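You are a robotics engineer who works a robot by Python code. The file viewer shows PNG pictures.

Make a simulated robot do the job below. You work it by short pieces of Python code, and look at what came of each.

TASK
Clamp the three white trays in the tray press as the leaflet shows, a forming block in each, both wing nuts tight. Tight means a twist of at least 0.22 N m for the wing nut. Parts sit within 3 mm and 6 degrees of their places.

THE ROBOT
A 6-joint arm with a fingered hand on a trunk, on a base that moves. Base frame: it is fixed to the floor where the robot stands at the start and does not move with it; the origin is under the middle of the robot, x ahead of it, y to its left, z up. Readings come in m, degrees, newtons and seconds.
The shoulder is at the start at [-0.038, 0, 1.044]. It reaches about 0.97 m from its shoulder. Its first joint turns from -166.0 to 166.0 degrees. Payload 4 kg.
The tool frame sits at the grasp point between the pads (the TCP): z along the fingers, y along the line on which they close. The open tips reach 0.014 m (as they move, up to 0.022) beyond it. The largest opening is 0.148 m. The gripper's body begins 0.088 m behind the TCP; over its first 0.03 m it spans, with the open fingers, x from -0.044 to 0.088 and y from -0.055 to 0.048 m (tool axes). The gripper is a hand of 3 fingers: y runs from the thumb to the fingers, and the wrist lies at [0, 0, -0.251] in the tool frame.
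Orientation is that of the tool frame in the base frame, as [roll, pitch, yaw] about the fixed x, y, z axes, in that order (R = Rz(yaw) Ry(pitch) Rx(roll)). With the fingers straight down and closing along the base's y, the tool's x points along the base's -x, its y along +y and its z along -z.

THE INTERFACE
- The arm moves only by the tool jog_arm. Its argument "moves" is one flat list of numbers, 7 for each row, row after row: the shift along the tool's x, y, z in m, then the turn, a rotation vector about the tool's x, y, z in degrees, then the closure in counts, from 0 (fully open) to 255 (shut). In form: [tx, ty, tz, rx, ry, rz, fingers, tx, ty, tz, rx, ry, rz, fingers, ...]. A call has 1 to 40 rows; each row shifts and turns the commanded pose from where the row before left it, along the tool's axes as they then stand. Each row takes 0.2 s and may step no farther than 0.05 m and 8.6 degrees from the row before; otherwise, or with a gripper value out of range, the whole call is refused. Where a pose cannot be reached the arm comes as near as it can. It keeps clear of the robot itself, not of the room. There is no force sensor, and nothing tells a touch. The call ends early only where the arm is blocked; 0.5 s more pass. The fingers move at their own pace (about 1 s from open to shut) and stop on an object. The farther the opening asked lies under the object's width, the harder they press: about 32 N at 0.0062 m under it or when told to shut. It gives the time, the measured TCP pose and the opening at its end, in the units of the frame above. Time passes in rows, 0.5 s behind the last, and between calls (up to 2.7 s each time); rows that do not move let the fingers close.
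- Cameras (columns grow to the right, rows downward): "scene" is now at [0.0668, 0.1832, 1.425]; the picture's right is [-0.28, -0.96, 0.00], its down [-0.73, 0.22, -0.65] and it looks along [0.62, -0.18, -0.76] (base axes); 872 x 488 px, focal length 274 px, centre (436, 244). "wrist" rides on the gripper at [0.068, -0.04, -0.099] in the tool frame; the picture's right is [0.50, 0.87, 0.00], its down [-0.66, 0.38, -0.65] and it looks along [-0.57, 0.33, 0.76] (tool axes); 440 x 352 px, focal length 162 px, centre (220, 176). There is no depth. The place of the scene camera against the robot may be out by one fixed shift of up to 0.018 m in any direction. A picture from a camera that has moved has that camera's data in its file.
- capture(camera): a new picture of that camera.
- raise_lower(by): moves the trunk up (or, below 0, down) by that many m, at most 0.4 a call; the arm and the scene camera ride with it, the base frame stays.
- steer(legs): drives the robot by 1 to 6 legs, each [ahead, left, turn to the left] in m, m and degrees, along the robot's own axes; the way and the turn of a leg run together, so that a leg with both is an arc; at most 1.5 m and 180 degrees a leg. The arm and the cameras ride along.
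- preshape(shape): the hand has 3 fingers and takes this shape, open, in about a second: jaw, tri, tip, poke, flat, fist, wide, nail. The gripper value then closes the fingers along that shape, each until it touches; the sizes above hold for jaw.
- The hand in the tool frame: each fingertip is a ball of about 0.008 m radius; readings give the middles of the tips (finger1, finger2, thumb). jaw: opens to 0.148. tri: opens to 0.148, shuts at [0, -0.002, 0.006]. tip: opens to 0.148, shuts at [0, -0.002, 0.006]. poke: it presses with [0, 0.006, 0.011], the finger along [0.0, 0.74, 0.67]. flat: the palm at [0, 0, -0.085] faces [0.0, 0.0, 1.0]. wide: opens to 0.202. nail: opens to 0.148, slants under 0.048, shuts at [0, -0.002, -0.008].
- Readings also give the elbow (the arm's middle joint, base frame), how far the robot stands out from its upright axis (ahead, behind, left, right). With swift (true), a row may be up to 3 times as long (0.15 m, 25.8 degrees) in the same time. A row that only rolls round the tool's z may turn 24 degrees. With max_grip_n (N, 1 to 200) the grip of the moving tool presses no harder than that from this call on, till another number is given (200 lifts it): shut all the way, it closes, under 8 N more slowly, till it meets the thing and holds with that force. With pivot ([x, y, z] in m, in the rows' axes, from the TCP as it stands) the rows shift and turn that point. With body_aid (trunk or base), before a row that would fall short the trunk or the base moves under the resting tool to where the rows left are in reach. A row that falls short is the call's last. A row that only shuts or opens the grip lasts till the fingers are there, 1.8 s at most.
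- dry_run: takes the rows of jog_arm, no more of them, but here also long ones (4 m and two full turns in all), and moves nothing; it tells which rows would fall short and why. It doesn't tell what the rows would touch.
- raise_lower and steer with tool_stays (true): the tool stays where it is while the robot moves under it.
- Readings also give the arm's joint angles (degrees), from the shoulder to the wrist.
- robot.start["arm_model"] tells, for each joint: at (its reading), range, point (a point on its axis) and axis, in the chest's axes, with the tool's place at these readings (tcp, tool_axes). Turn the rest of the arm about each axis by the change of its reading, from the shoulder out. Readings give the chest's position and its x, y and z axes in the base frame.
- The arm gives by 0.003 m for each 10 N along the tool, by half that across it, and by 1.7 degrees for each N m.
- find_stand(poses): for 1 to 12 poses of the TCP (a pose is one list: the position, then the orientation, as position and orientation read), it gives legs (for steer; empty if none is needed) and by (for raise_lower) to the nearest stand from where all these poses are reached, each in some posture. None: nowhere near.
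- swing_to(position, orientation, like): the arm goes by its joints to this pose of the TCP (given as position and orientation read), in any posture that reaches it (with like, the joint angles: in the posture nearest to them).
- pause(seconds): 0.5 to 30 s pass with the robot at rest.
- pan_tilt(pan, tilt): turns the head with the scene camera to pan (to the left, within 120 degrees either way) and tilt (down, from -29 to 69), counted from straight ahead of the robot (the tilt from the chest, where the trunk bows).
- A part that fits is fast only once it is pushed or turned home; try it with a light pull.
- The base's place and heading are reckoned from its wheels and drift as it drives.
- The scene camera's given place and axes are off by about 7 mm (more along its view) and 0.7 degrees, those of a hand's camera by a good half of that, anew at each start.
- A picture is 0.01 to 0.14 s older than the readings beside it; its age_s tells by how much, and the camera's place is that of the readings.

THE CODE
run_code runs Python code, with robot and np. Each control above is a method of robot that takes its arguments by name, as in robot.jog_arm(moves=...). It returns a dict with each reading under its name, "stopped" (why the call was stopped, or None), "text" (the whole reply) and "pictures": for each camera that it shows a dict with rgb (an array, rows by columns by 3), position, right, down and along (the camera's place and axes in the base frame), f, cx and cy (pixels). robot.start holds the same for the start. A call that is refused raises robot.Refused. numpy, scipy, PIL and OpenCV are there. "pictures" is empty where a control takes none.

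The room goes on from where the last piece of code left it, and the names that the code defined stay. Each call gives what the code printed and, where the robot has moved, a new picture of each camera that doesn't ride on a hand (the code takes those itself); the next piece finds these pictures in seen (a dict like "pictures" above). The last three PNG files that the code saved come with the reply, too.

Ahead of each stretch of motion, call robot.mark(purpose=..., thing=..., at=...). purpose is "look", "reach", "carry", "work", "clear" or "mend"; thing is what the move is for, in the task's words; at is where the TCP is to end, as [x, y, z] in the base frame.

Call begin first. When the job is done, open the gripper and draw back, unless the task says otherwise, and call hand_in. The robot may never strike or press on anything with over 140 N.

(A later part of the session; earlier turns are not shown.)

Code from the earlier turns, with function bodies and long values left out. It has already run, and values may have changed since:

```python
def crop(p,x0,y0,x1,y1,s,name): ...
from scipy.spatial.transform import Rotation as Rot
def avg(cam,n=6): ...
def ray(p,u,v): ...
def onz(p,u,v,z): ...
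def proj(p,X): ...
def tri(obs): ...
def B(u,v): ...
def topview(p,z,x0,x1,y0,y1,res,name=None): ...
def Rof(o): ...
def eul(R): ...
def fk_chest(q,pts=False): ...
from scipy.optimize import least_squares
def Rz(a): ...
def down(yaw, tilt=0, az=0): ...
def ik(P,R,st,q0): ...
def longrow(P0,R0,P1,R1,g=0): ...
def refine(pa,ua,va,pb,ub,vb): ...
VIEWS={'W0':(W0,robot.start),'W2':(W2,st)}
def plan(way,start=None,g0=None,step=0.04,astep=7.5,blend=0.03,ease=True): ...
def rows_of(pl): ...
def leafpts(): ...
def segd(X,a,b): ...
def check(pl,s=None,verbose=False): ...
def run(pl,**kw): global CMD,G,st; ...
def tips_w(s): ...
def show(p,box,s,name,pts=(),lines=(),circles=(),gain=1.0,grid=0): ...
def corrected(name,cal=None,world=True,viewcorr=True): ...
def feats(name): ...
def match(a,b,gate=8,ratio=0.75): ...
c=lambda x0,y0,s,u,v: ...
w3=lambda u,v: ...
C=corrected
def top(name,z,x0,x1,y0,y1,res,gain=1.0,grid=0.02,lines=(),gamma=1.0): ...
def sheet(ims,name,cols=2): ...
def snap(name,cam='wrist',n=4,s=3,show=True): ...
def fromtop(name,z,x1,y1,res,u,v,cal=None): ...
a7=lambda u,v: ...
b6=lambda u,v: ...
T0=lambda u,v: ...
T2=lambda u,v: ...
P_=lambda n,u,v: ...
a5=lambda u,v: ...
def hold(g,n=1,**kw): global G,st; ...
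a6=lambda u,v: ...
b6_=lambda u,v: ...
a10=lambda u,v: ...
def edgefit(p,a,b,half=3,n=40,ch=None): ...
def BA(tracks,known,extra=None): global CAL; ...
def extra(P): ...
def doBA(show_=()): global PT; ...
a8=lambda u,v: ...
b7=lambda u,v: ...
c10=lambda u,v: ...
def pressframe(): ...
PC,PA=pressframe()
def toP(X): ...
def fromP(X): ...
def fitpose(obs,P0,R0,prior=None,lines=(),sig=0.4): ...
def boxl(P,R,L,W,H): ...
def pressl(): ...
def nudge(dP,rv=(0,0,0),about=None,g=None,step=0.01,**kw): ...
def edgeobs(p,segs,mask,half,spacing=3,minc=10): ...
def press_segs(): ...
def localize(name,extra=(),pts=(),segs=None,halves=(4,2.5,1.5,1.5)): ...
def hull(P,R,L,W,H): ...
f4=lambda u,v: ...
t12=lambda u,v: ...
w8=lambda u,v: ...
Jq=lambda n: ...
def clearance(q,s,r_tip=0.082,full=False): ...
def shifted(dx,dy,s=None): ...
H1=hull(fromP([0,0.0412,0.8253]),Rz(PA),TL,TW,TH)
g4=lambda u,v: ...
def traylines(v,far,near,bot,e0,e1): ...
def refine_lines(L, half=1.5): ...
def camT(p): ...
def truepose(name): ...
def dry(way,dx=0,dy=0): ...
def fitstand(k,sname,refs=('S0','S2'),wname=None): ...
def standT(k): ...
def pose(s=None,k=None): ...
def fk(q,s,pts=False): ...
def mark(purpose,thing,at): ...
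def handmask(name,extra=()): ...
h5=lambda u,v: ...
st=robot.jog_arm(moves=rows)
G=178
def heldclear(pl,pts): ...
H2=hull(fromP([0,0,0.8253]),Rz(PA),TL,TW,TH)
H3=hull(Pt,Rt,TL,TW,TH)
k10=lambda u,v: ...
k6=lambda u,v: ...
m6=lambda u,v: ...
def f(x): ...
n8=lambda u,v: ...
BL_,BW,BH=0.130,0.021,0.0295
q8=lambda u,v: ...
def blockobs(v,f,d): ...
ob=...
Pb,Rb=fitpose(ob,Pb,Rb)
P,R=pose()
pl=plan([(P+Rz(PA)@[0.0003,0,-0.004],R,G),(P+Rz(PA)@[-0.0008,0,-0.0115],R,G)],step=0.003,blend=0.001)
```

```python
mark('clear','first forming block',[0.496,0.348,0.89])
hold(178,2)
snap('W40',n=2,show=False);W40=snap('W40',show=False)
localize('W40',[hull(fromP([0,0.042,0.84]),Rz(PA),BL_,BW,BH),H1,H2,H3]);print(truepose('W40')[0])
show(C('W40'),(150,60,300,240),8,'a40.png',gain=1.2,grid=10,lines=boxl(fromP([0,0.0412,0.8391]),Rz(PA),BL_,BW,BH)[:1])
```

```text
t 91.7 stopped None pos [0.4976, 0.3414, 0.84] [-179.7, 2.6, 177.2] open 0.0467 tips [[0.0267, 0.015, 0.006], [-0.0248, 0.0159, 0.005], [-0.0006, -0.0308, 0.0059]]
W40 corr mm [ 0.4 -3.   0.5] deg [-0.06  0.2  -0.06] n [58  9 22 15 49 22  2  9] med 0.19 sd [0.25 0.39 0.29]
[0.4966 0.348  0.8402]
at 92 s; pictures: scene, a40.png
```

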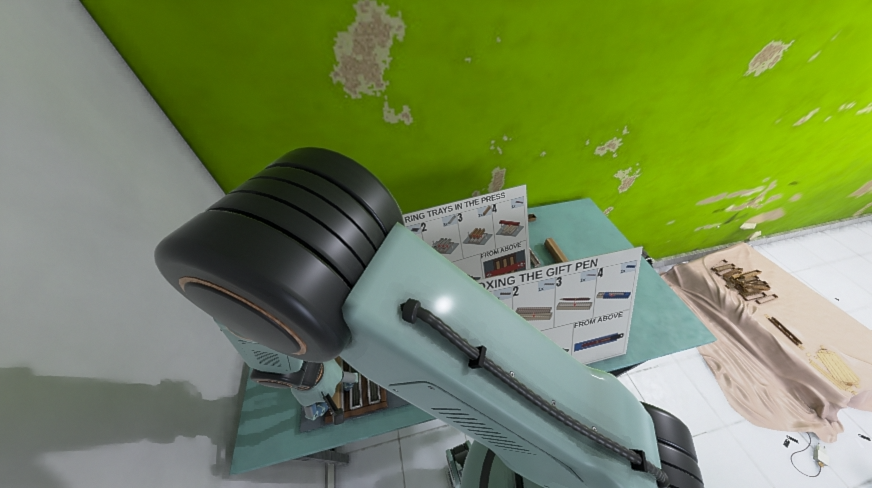

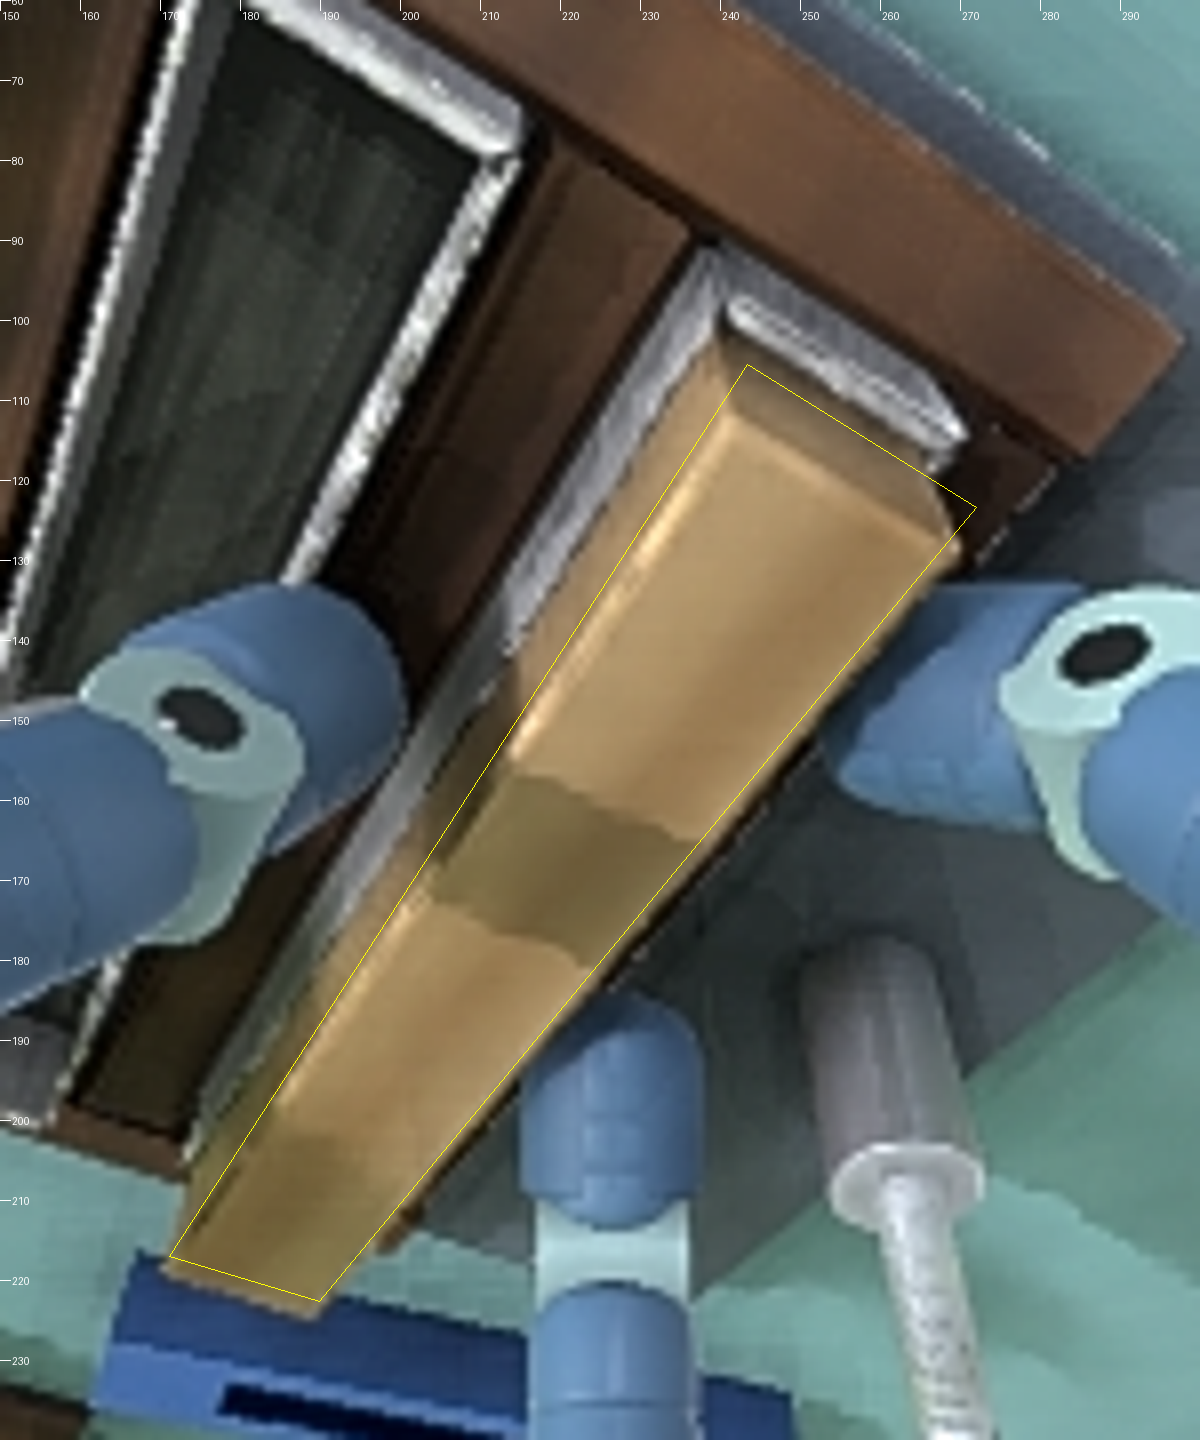

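```python
pts={(-1,-1):(727,424),(-1,1):(962,551),(1,1):(315,1322),(1,-1):(158,1270)}
for z in(0.838,0.840):print(z,np.array([toP(onz(C('W40'),*q8(*uv),z))[:2] for uv in pts.values()]).ravel())
print('tray end',[toP(onz(C('W40'),*q8(*uv),0.8253))[:2] for uv in [(742,291),(964,429)]])
B2=np.array([0.9347,0.137,0.829]);y2=86.8
for tilt in (5,7,9,11):
    R=down(y2,tilt,y2-90);P=B2+[0,0,-0.006]-R@[0,0.0115,0.0055]+Rz(y2-90)@[0.0175,0,0]
    q,e=ik(P,R,st,[-14,70,0,50,0,50,17]);print(tilt,P,q.round(0),round(e,3),clearance(q,st,0.035,True))
R2=down(y2,9,y2-90);P2=B2+[0,0,-0.006]-R2@[0,0.0115,0.0055]+Rz(y2-90)@[0.0175,0,0]
P,R=pose()
pl=plan([(P+[-0.002,0,0.04],R,178),([0.54,0.33,0.96],down(165),170),([0.70,0.29,1.07],down(115,4,0),165),([0.84,0.21,1.11],down(92,9,0),165),([0.90,0.16,1.07],R2,165),([0.925,0.14,0.97],R2,165),(P2+[-0.003,0,0.045],R2,165)],step=0.045,blend=0.03)
qs=check(pl,verbose=True);print(robot.dry_run(moves=rows_of(pl))['text'][:200])
```

```text
0.838 [-0.0605  0.0321 -0.0615  0.0537  0.072   0.0537  0.0708  0.0307]
0.84 [-0.0611  0.0316 -0.062   0.0527  0.0687  0.0527  0.0675  0.0302]
tray end [array([-0.066 ,  0.0309]), array([-0.0663,  0.053 ])]
5 [0.9403 0.1367 0.8275] [-13.  78.   0.  31.  -3.  62.  18.] 0.0 ('fore0', 0.016, -0.002)
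7 [0.9401 0.1367 0.8271] [-13.  75.   0.  38.  -4.  56.  18.] 0.0 ('fore0', 0.023, 0.002)
9 [0.94   0.1367 0.8266] [-13.  73.   0.  43.  -5.  51.  19.] 0.0 ('fore0', 0.028, 0.006)
11 [0.9399 0.1367 0.8262] [-14.  71.   0.  48.  -6.  47.  21.] 0.0 ('fore', 0.027, 0.008)
[0.495 0.348 0.864] [-55.  41.   0. 114. -15.  23. -18.] 0.0 ('tht', 0.193)
[0.508 0.343 0.903] [-53.  36.   0. 114. -10.  28. -21.] 0.0 ('tht', 0.195)
[0.529 0.334 0.94 ] [-50.  32.   0. 112.  -7.  34. -22.] 0.0 ('tht', 0.191)
[0.551 0.327 0.967] [-48.  30.   0. 109.  -5.  38. -20.] 0.0 ('tht', 0.183)
[0.574 0.322 0.983] [-46.  29.   0. 107.  -5.  41. -15.] 0.0 ('f2t', 0.17)
[0.597 0.316 0.999] [-43.  28.   0. 104.  -5.  43. -10.] 0.0 ('f2', 0.154)
[0.62  0.31  1.015] [-41.  28.   0. 101.  -5.  46.  -5.] 0.0 ('f2', 0.137)
[0.643 0.304 1.031] [-39.  28.   0.  98.  -5.  49.   0.] 0.0 ('f2', 0.12)
[0.666 0.299 1.047] [-38.  29.   0.  94.  -5.  52.   6.] 0.0 ('f2', 0.104)
[0.689 0.292 1.062] [-36.  29.   0.  90.  -5.  55.  11.] 0.0 ('f2', 0.09)
[0.719 0.279 1.075] [-33.  30.   0.  86.  -6.  57.  15.] 0.0 ('f2t', 0.07)
[0.755 0.258 1.086] [-30.  32.   0.  81.  -6.  59.  17.] 0.0 ('f2t', 0.048)
[0.792 0.237 1.096] [-27.  34.   0.  75.  -6.  61.  19.] 0.0 ('f2t', 0.045)
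[0.828 0.216 1.105] [-23.  37.   0.  69.  -6.  63.  22.] 0.0 ('tht', 0.038)
[0.86  0.193 1.096] [-20.  41.   0.  63.  -5.  65.  22.] 0.0 ('tht', 0.043)
[0.889 0.169 1.075] [-18.  45.   0.  57.  -5.  65.  22.] 0.0 ('th', 0.052)
[0.907 0.155 1.043] [-16.  50.   0.  55.  -5.  63.  21.] 0.0 ('th', 0.058)
[0.917 0.146 1.001] [-15.  53.   0.  54.  -4.  60.  20.] 0.0 ('th', 0.069)
[0.926 0.14  0.96 ] [-14.  58.   0.  53.  -4.  57.  20.] 0.0 ('palm', 0.077)
[0.931 0.138 0.917] [-14.  62.   0.  51.  -4.  55.  20.] 0.0 ('wrist', 0.085)
[0.935 0.137 0.885] [-14.  66.   0.  49.  -4.  53.  19.] 0.0 ('fore', 0.074)
[0.937 0.137 0.872] [-13.  68.   0.  47.  -4.  53.  19.] 0.0 ('fore', 0.064)
rows 22 ik err 0.0 leaflet clearance ('tht', 0.038, array([0.828, 0.216, 1.105])) q end [-13.  68.   0.  47.  -4.  53.  19.]
every row is in reach
fingertips at the last pose, as now bent (base frame): [[0.956, 0.155, 0.868], [0.953, 0.104, 0.869], [0.909, 0.132, 0.86]]
at 92 s; pictures: scene
```

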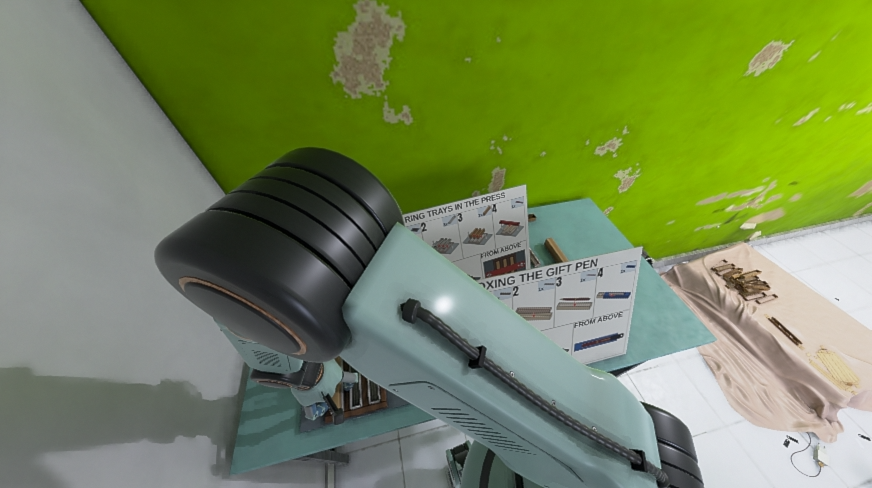

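```python
mark('reach','second forming block',P2)
run(pl);W41=snap('W41',show=False);S41=snap('S41','scene',show=False)
show(C('W41'),(100,0,400,240),5,'a41.png',gain=1.1,grid=10)
sheet([top('W41',0.830,0.89,0.98,0.05,0.23,0.00015,gain=1.1,grid=0.01)],'b41.png')
show(C('S41'),(270,320,430,445),8,'c41.png',gain=1.5,lines=boxl(fromP([0.0005,0.0415,0.841]),Rz(PA),0.127,BW,BH)[:1])
```

```text
t 96.5 pos [0.9378 0.1369 0.8715] ori [170.8, -0.2, 87.1] err mm [ 0.8  0.2 -0.1] deg [ 0.19 -0.21  0.33] open 0.0521 tips [[0.0287, 0.0168, 0.0061], [-0.0293, 0.0172, 0.0047], [-0.0001, -0.0346, 0.0056]] q [-13.5, 67.5, 0.0, 47.4, -4.3, 52.4, 19.2]
at 96 s; pictures: scene, a41.png, b41.png, c41.png
```

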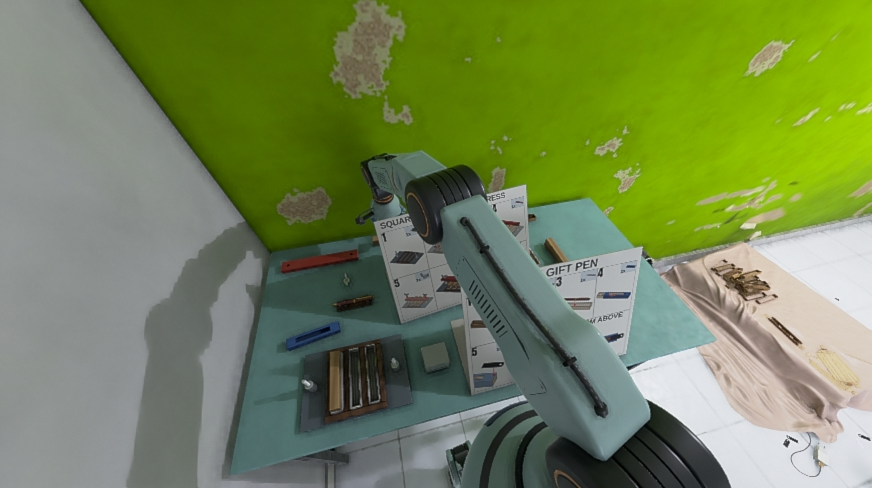

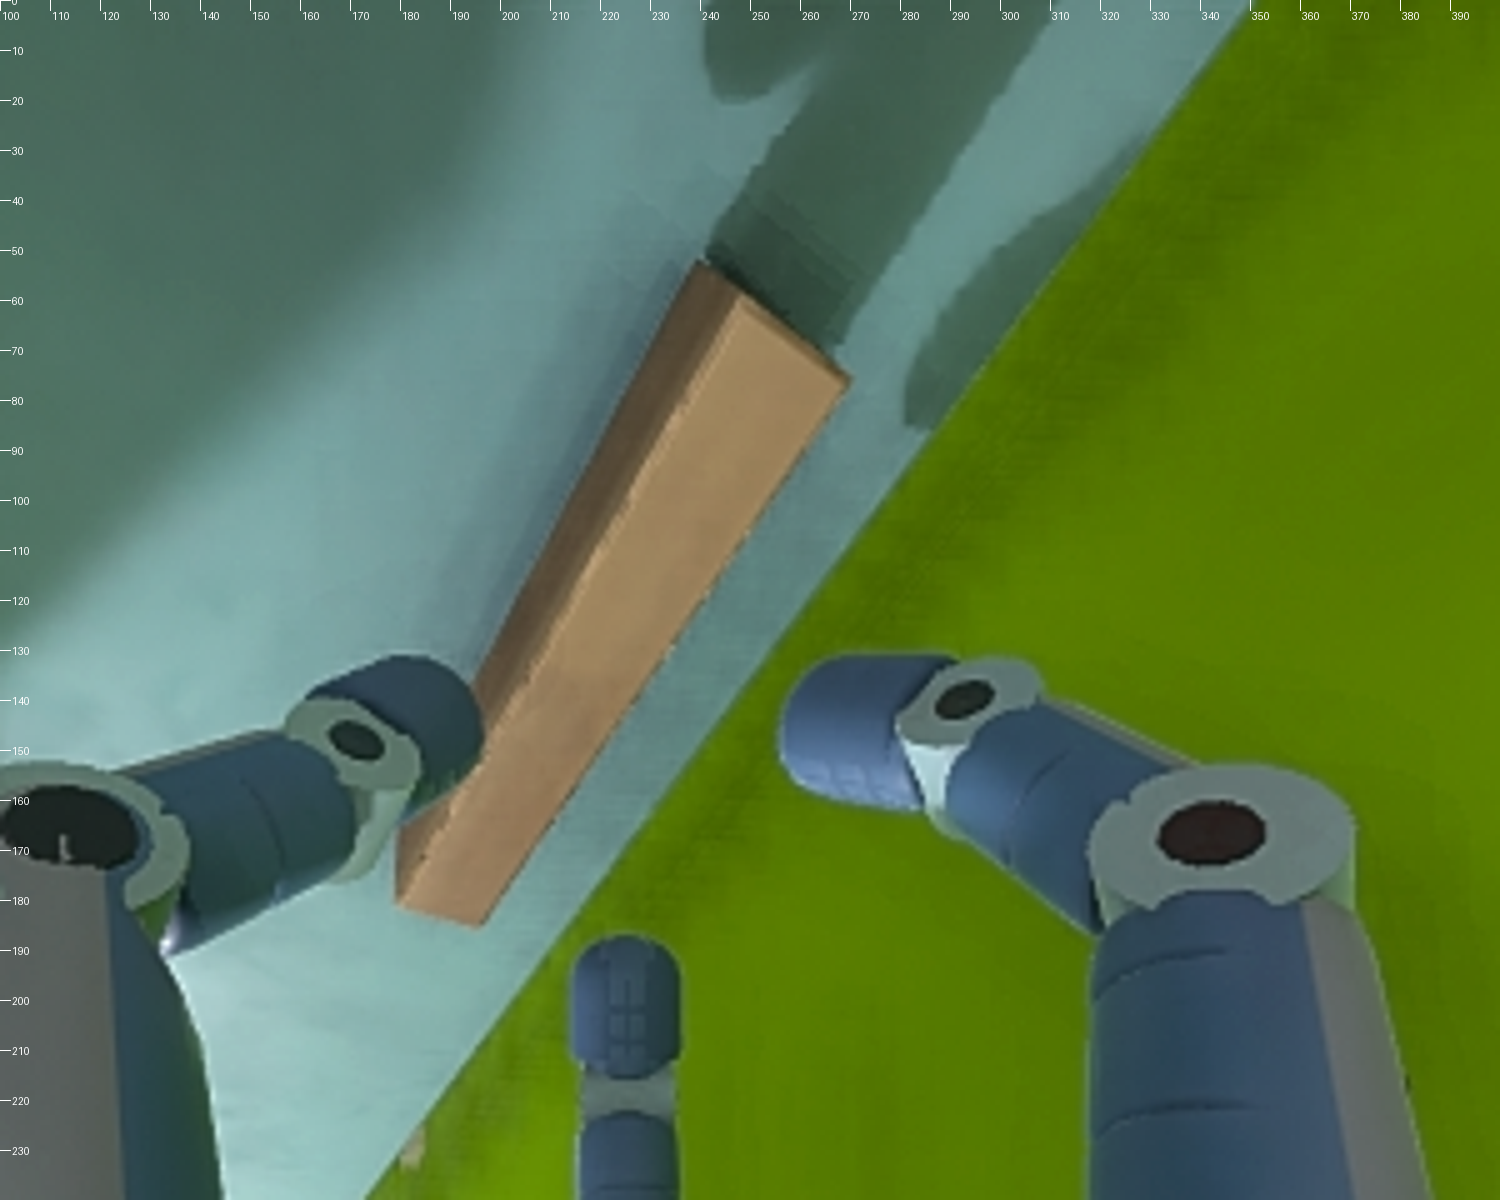

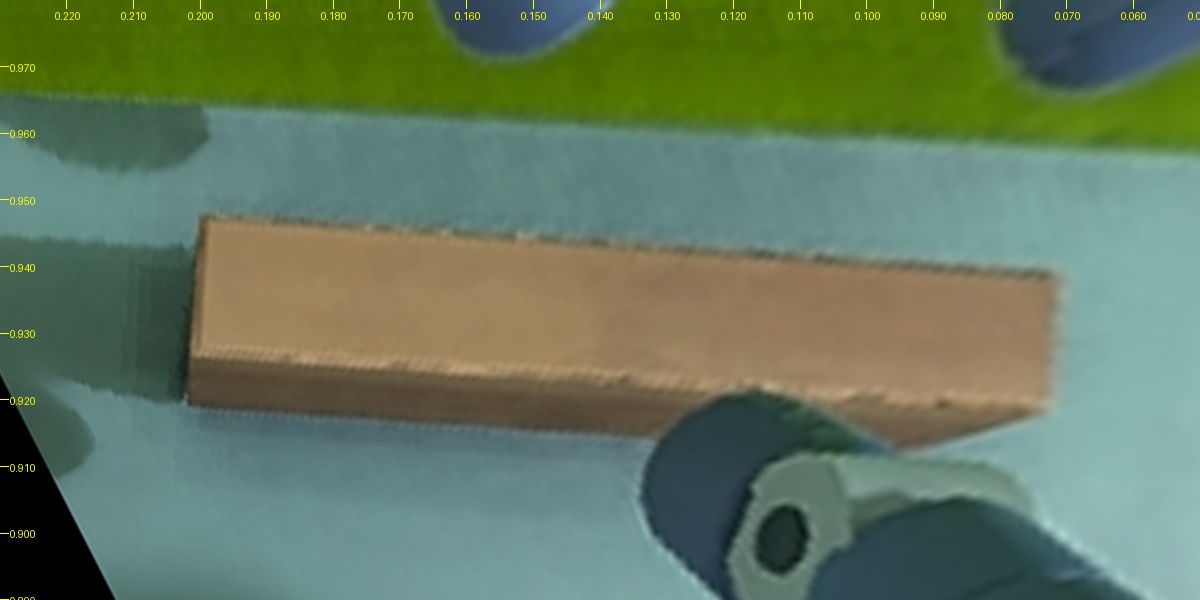

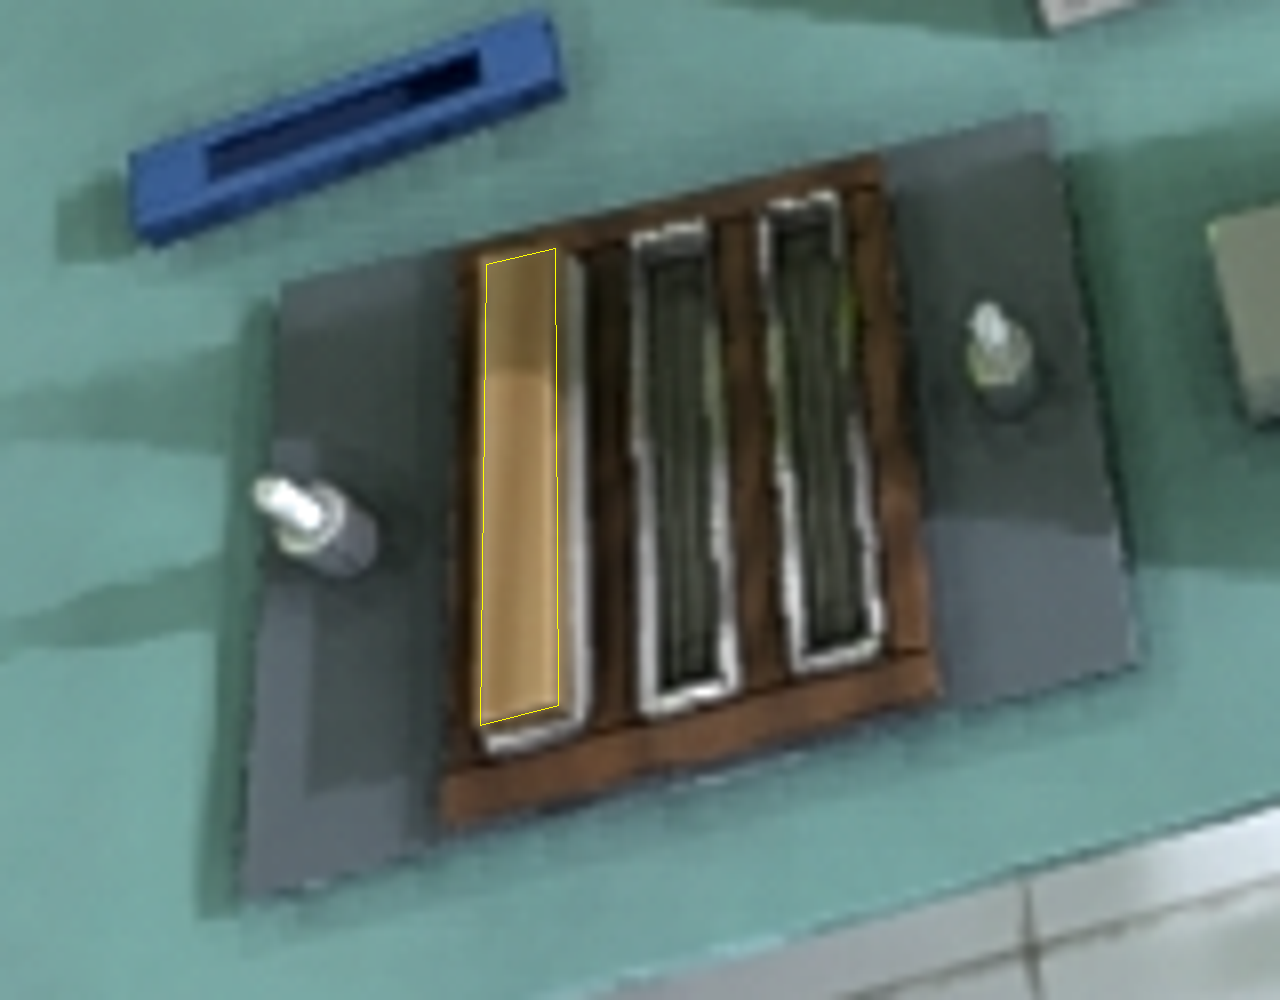

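```python
B2=np.array([0.9329,0.136,0.830]);y2=86.5
R2=down(y2,8,y2-90);P2=B2+[0,0,-0.0078]-R2@[0,0.0112,0.0055]+Rz(y2-90)@[0.0172,0,0];print(P2,truepose('W41')[0])
pl=plan([(P2+[-0.0015,0,0.02],R2,165),(P2,R2,165)],step=0.02,blend=0.01,start=truepose('W41'))
check(pl);run(pl)
hold(206,5,max_grip_n=7)
W42=snap('W42',show=False);print(truepose('W42')[0])
def gripview(names,fn,box=(150,10,330,240),s=4):
    sheet([show(C(n),box,s,None,circles=[(truepose(n)[0]+truepose(n)[1]@np.array(t),0.008) for t in VIEWS[n][1]['fingertips']],gain=1.1,grid=10) for n in names],fn,cols=len(names))
gripview(['W42'],'grip11.png',s=5)
```

```text
[0.9382 0.1357 0.8261] [0.936  0.1376 0.8712]
rows 4 ik err 0.0 leaflet clearance ('fore0', 0.026, array([0.938, 0.136, 0.826])) q end [-13.  74.   0.  42.  -4.  53.  19.]
t 97.6 pos [0.9383 0.1355 0.8259] ori [171.9, 0.1, 86.4] err mm [ 0.1 -0.2 -0.2] deg [-0.11 -0.09 -0.07] open 0.0521 tips [[0.0287, 0.0168, 0.0061], [-0.0293, 0.0172, 0.0047], [-0.0001, -0.0346, 0.0056]] q [-13.3, 74.1, 0.0, 41.1, -4.2, 53.4, 19.4]
t 99.4 stopped None pos [0.9398, 0.1289, 0.8263] [171.9, 0.1, 86.4] open 0.0299 tips [[0.0139, 0.0103, 0.0046], [-0.0138, 0.0097, 0.004], [-0.0003, -0.0224, 0.0059]]
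[0.9379 0.1352 0.8256]
at 99 s; pictures: scene, grip11.png
```

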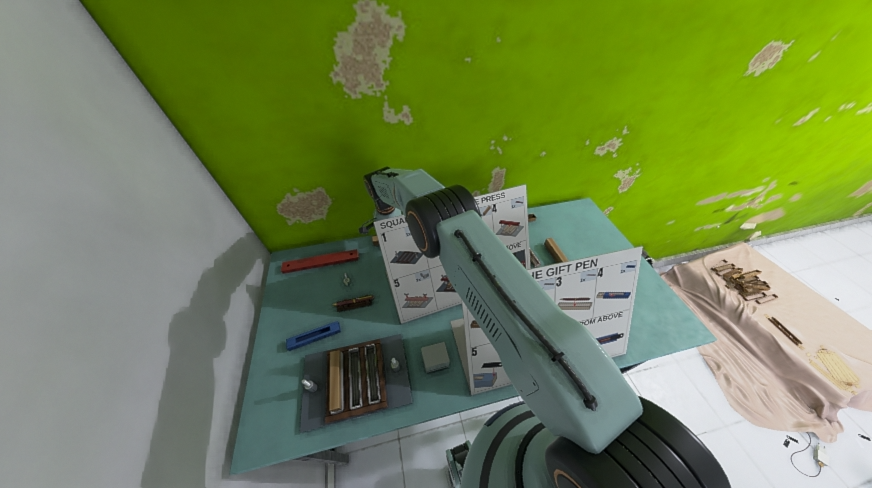

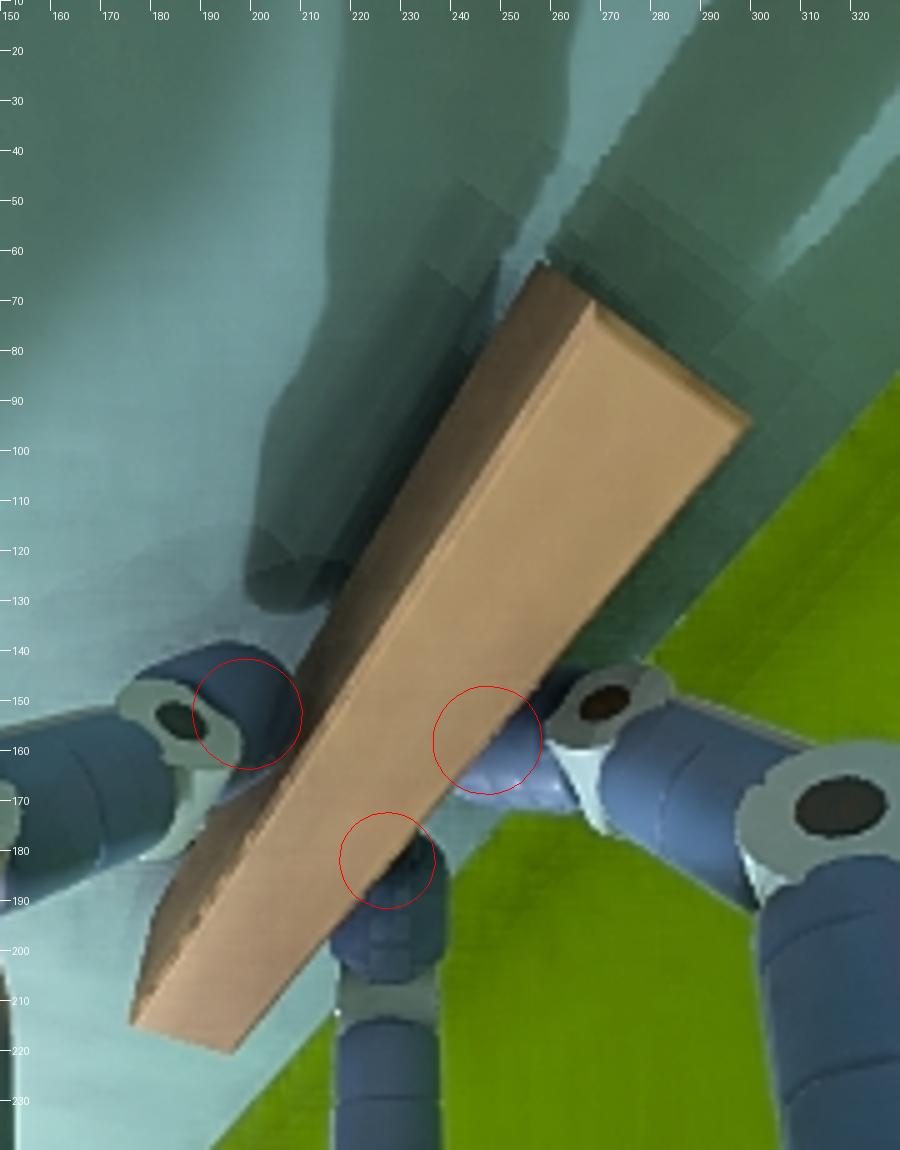

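```python
rot=lambda a,R:Rz(a)@R
dA=PA+90-(y2-90);Rm=rot(dA,R2)
off=R2.T@(B2-P2);Ph=fromP([0,0,0.877])-Rm@off;print(off,Ph,eul(Rm))
pl=plan([(P2+[-0.003,0,0.06],R2,206),([0.915,0.19,0.925],R2,206),([0.85,0.29,0.925],rot(15,R2),206),([0.68,0.315,0.915],rot(80,R2),206),(Ph+Rz(PA)@[0.04,0,0.025],Rm,206),(Ph+[0,0,0.015],Rm,206),(Ph,Rm,206)],step=0.035,astep=7,blend=0.018)
check(pl);print(heldclear(pl,[[x,y,z] for x in np.linspace(-0.065,0.065,8) for y in(-0.018,0.008) for z in (-0.004,0.028)]));print(robot.dry_run(moves=rows_of(pl))['text'][:100])
mark('carry','second forming block',Ph-[0,0,0.033])
run(pl)
BL_,BW,BH=0.128,0.0208,0.031
HB1=hull(fromP([0.001,0.0415,0.841]),Rz(PA),BL_,BW,BH)
W43=snap('W43',show=False)
localize('W43',[hull(fromP([0,0,0.877]),Rz(PA),BL_,BW,BH),H1,H2,H3,HB1])
show(C('W43'),(0,0,440,260),4,'a43.png',lines=pressl()[3:],gain=1.2,grid=10)
show(C('W43'),(160,30,320,235),7,'b43.png',gain=1.2,grid=10)
```

```text
[ 0.     -0.0047 -0.0046] [0.5151 0.3063 0.8731] [172.       0.     177.1317]
rows 23 ik err 0.0 leaflet clearance ('fore', 0.044, array([0.937, 0.136, 0.846])) q end [-46.  36.   0. 122.  11.  13. -52.]
0.11031269434845693
every row is in reach
fingertips at the last pose, as now bent (base frame): [[0.505, 0.312, 0.873],
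t 104.5 pos [0.5155 0.3062 0.8752] ori [172.1, -0.7, 176.8] err mm [ 0.5 -0.2  2.1] deg [-0.06  0.7  -0.3 ] open 0.0317 tips [[0.0133, 0.0092, 0.0028], [-0.0143, 0.0088, 0.0026], [-0.0001, -0.0244, 0.005]] q [-45.5, 35.9, 0.0, 121.9, 11.9, 14.1, -52.6]
W43 corr mm [-0.1 -1.5 -2. ] deg [-0.11 -0.01  0.07] n [46 34 16 19 38 44  0  5] med 0.29 sd [0.4  0.32 0.27]
at 104 s; pictures: scene, a43.png, b43.png
```

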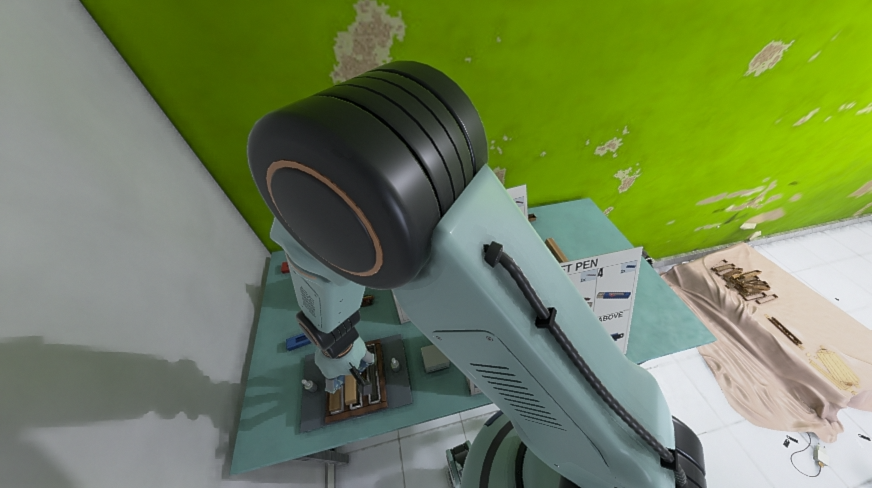

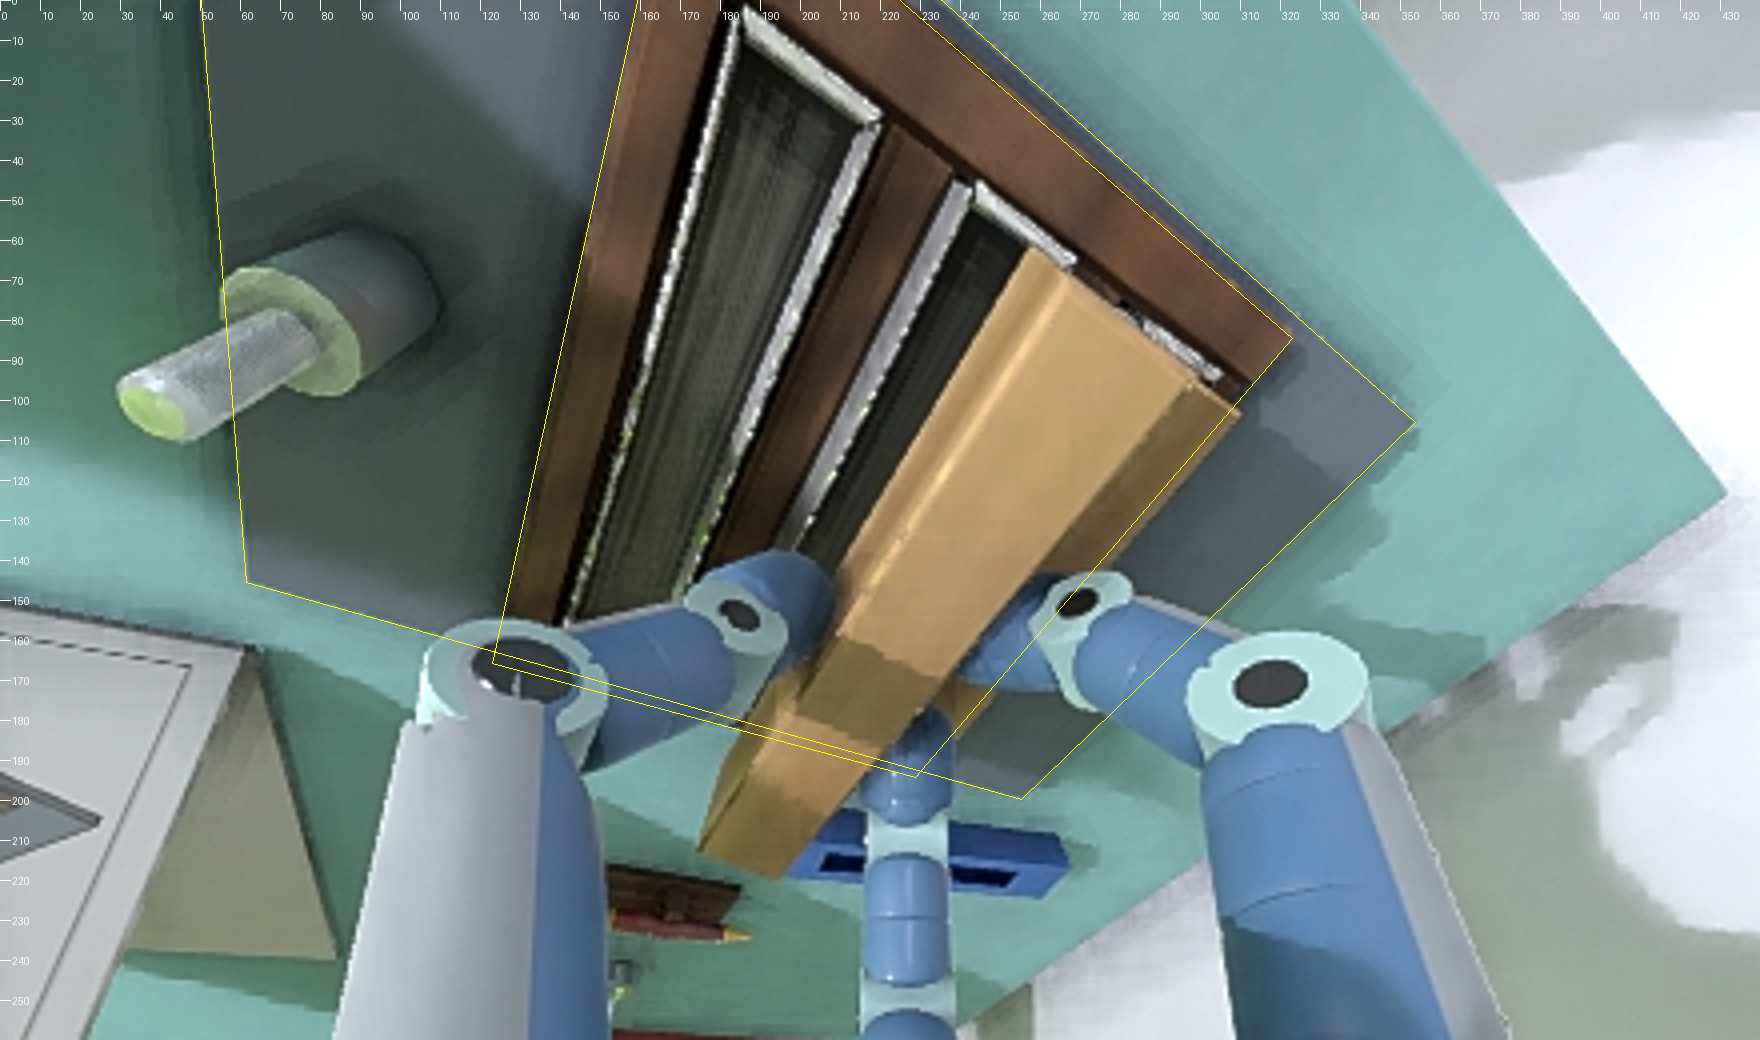

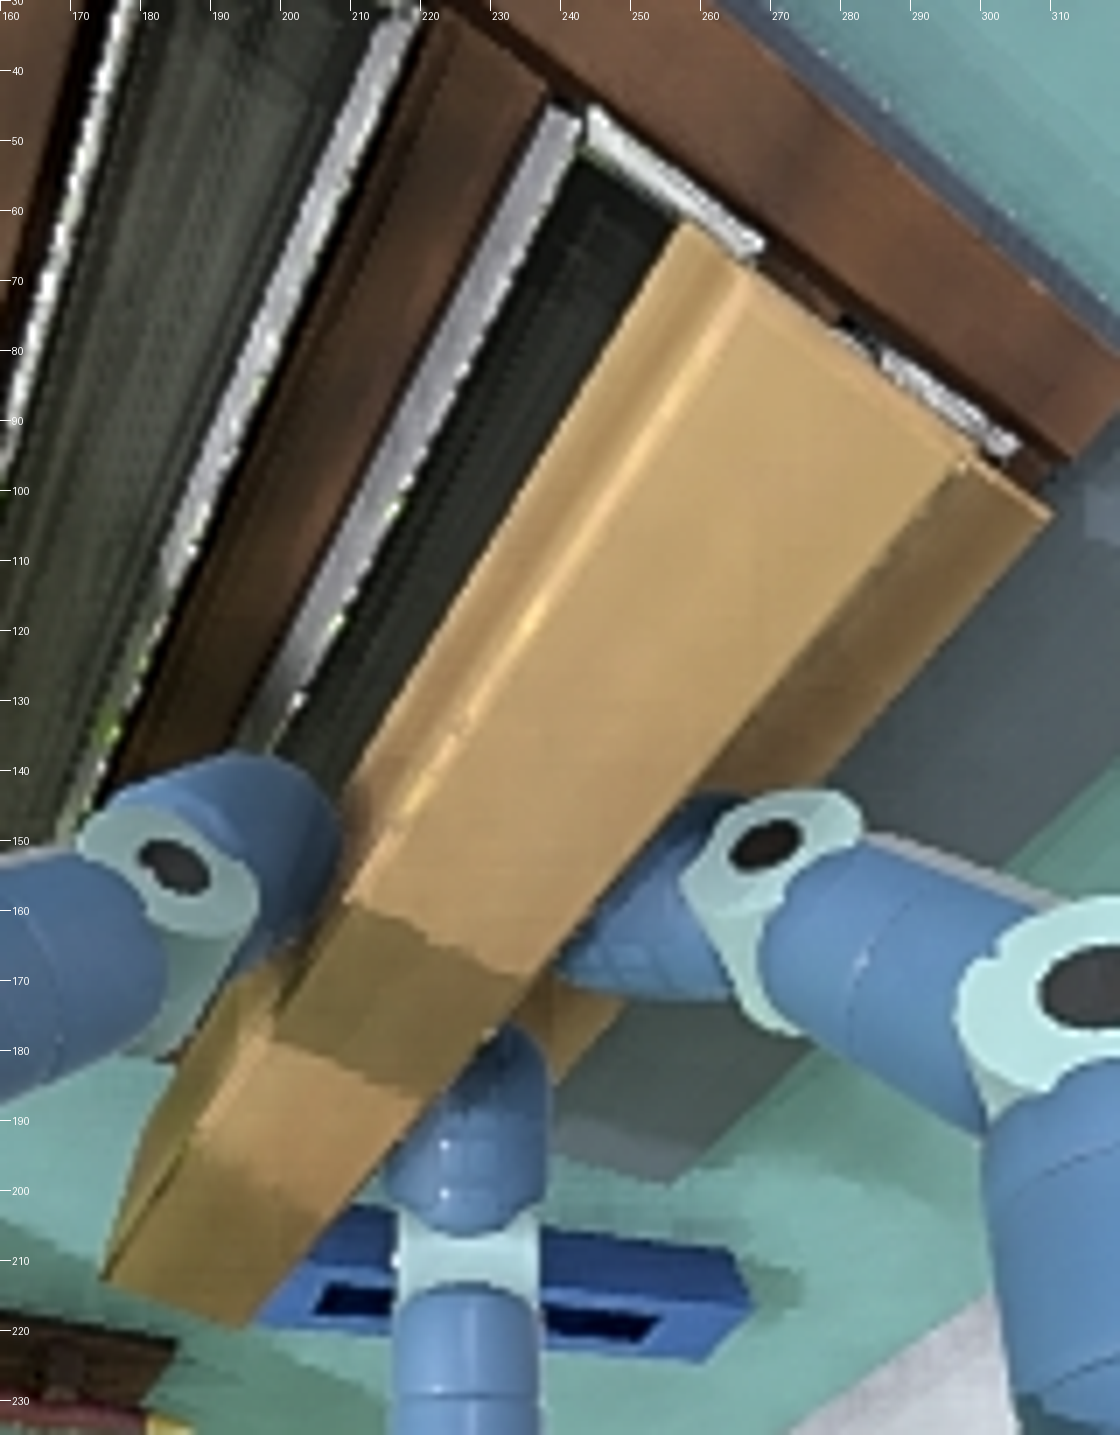

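```python
def boxsegs(P,R,d,cam):
    L,W,H=d;V=lambda a,b,t:P+R@np.array([a*L/2,b*W/2,(t-1)*H]);cl=R.T@(cam-P)
    vis={('x',1):cl[0]>L/2,('x',-1):cl[0]<-L/2,('y',1):cl[1]>W/2,('y',-1):cl[1]<-W/2,('z',1):cl[2]>0,('z',0):cl[2]<-H};E=[]
    for b in(-1,1):
        for t in(0,1):
            if vis['y',b]!=vis['z',t]:E.append(((-1,b,t),(1,b,t)))
    for a in(-1,1):
        for t in(0,1):
            if vis['x',a]!=vis['z',t]:E.append(((a,-1,t),(a,1,t)))
        for b in(-1,1):
            if vis['x',a]!=vis['y',b]:E.append(((a,b,0),(a,b,1)))
    return E,[(V(*e[0]),V(*e[1])) for e in E]
def fitbox(views,P,R,d,free_d=False,upright=None,halves=(2.5,1.5,1.2),corners=(),prior=None,bev=0.0):
    d=np.array(d,float)
    for h in ((None,) if corners else ())+tuple(halves):
        O=[]
        if h:
            for v in views:
                p=C(v);E,S=boxsegs(P,R,d,p['position'])
                for x,nn,uv,si in edgeobs(p,S,handmask(v),h,spacing=2):
                    loc=R.T@(x-P);O.append((v,np.array([loc[0]/d[0],loc[1]/d[1],loc[2]/d[2]]),nn,uv,si))
        cams={v:C(v) for v in views}
        def f(x):
            Pq=P+x[:3];Rq=R@Rot.from_rotvec(x[3:6]).as_matrix();dd=d+x[6:9];r=[]
            for v in views:
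                o=[k for k in O if k[0]==v]
                if o:
                    e=np.einsum('ij,ij->i',proj(cams[v],Pq+(np.array([k[1] for k in o])*dd)@Rq.T)-np.array([k[3] for k in o]),np.array([k[2] for k in o]));r+=list(np.sign(e)*np.sqrt(np.log1p((e/0.4)**2))*0.6)
            for v,(a,b,t),uv in corners:r+=list((proj(cams[v],Pq+Rq@(np.array([a/2,b/2,t-1])*dd))-uv)/0.8)
            r+=list(x[6:9]/(0.003 if free_d else 1e-6))+list(x[3:6]/0.1)
            if upright is not None:r+=[Rq[0,2]/1e-4,Rq[1,2]/1e-4,(Pq[2]-dd[2]-upright)/1e-4]
            if prior:r+=list(prior(Pq,Rq))
            return np.array(r)
        s=least_squares(f,np.zeros(9),x_scale=[.001]*3+[.01]*3+[.001]*3);P=P+s.x[:3];R=R@Rot.from_rotvec(s.x[3:6]).as_matrix();d=d+s.x[6:9]
    sd=np.sqrt(np.diag(np.linalg.inv(s.jac.T@s.jac)));print('n',np.bincount([k[4] for k in O]),'rms',np.sqrt(np.mean(s.fun**2)).round(2),'sd',(sd[:3]*1000).round(2),np.degrees(sd[3:6]).round(2),'dims',d)
    return P,R,d
p5=lambda u,v:c(100,0,5,u,v);r5=lambda u,v:c(150,10,5,u,v)
Pq,Rq,dq=fitbox(['W41'],B2,Rz(y2-180),(0.128,0.0208,0.031),True,0.7986,corners=[('W41',(-1,-1,0),p5(700,258)),('W41',(-1,1,1),p5(853,380)),('W41',(1,1,1),p5(482,929)),('W41',(1,-1,1),p5(395,906))]);print(Pq,eul(Rq))
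Pq,Rq,dq=fitbox(['W42'],B2,Rz(y2-180),(0.128,0.0208,0.031),True,0.7986,corners=[('W42',(-1,-1,0),r5(541,260)),('W42',(-1,1,1),r5(754,421)),('W42',(1,1,1),r5(233,1055)),('W42',(1,-1,1),r5(130,1024))]);print(Pq,eul(Rq))
Pq,Rq,dq=fitbox(['W32'],np.array([0.5114,0.4595,0.83]),Rz(-4.9),(0.128,0.0208,0.031),True,0.7986);print(Pq,eul(Rq))
Pq,Rq,dq=fitbox(['W7','W14'],np.array([0.5114,0.4595,0.83]),Rz(-4.9),(0.128,0.0208,0.031),True,0.7986);print(Pq,eul(Rq))
```

```text
n [37 57 12  6  9] rms 0.31 sd [0.38 0.84 1.64] [0.01 0.01 0.14] dims [0.1312 0.0213 0.0292]
[0.934  0.1353 0.8278] [  0.      -0.     -93.7968]
n [35 27 14  9  8  7] rms 0.39 sd [0.39 0.73 0.95] [0.01 0.01 0.16] dims [0.1402 0.0221 0.0252]
[0.9366 0.1299 0.8238] [  0.     -0.    -93.563]
n [24 49 11  5  8  3] rms 0.37 sd [0.95 0.26 1.66] [0.01 0.01 0.17] dims [0.1339 0.0215 0.0264]
[0.5146 0.4591 0.825 ] [ 0.     -0.     -4.6478]
n [49 60 18 28  4 18] rms 0.29 sd [0.22 0.51 0.49] [0.01 0.01 0.31] dims [0.1312 0.0224 0.0298]
[0.5119 0.4602 0.8284] [ 0.     -0.     -5.0201]
at 104 s; pictures: none, as the robot has not moved
```

```python
import inspect
print(pose(), G, truepose('W43'))
show(C('W43'),(0,0,440,352),3,'w43_full_a.png')
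```

```text
(array([0.5155, 0.3062, 0.8752]), array([[-0.9984,  0.0565, -0.0045],
       [ 0.0553,  0.9889,  0.1379],
       [ 0.0122,  0.1374, -0.9904]])) 206 (array([0.5158, 0.3065, 0.8737]), array([[-0.9985,  0.0541, -0.0035],
       [ 0.0531,  0.9889,  0.1385],
       [ 0.011 ,  0.1382, -0.9903]]))
at 104 s; pictures: w43_full_a.png
```

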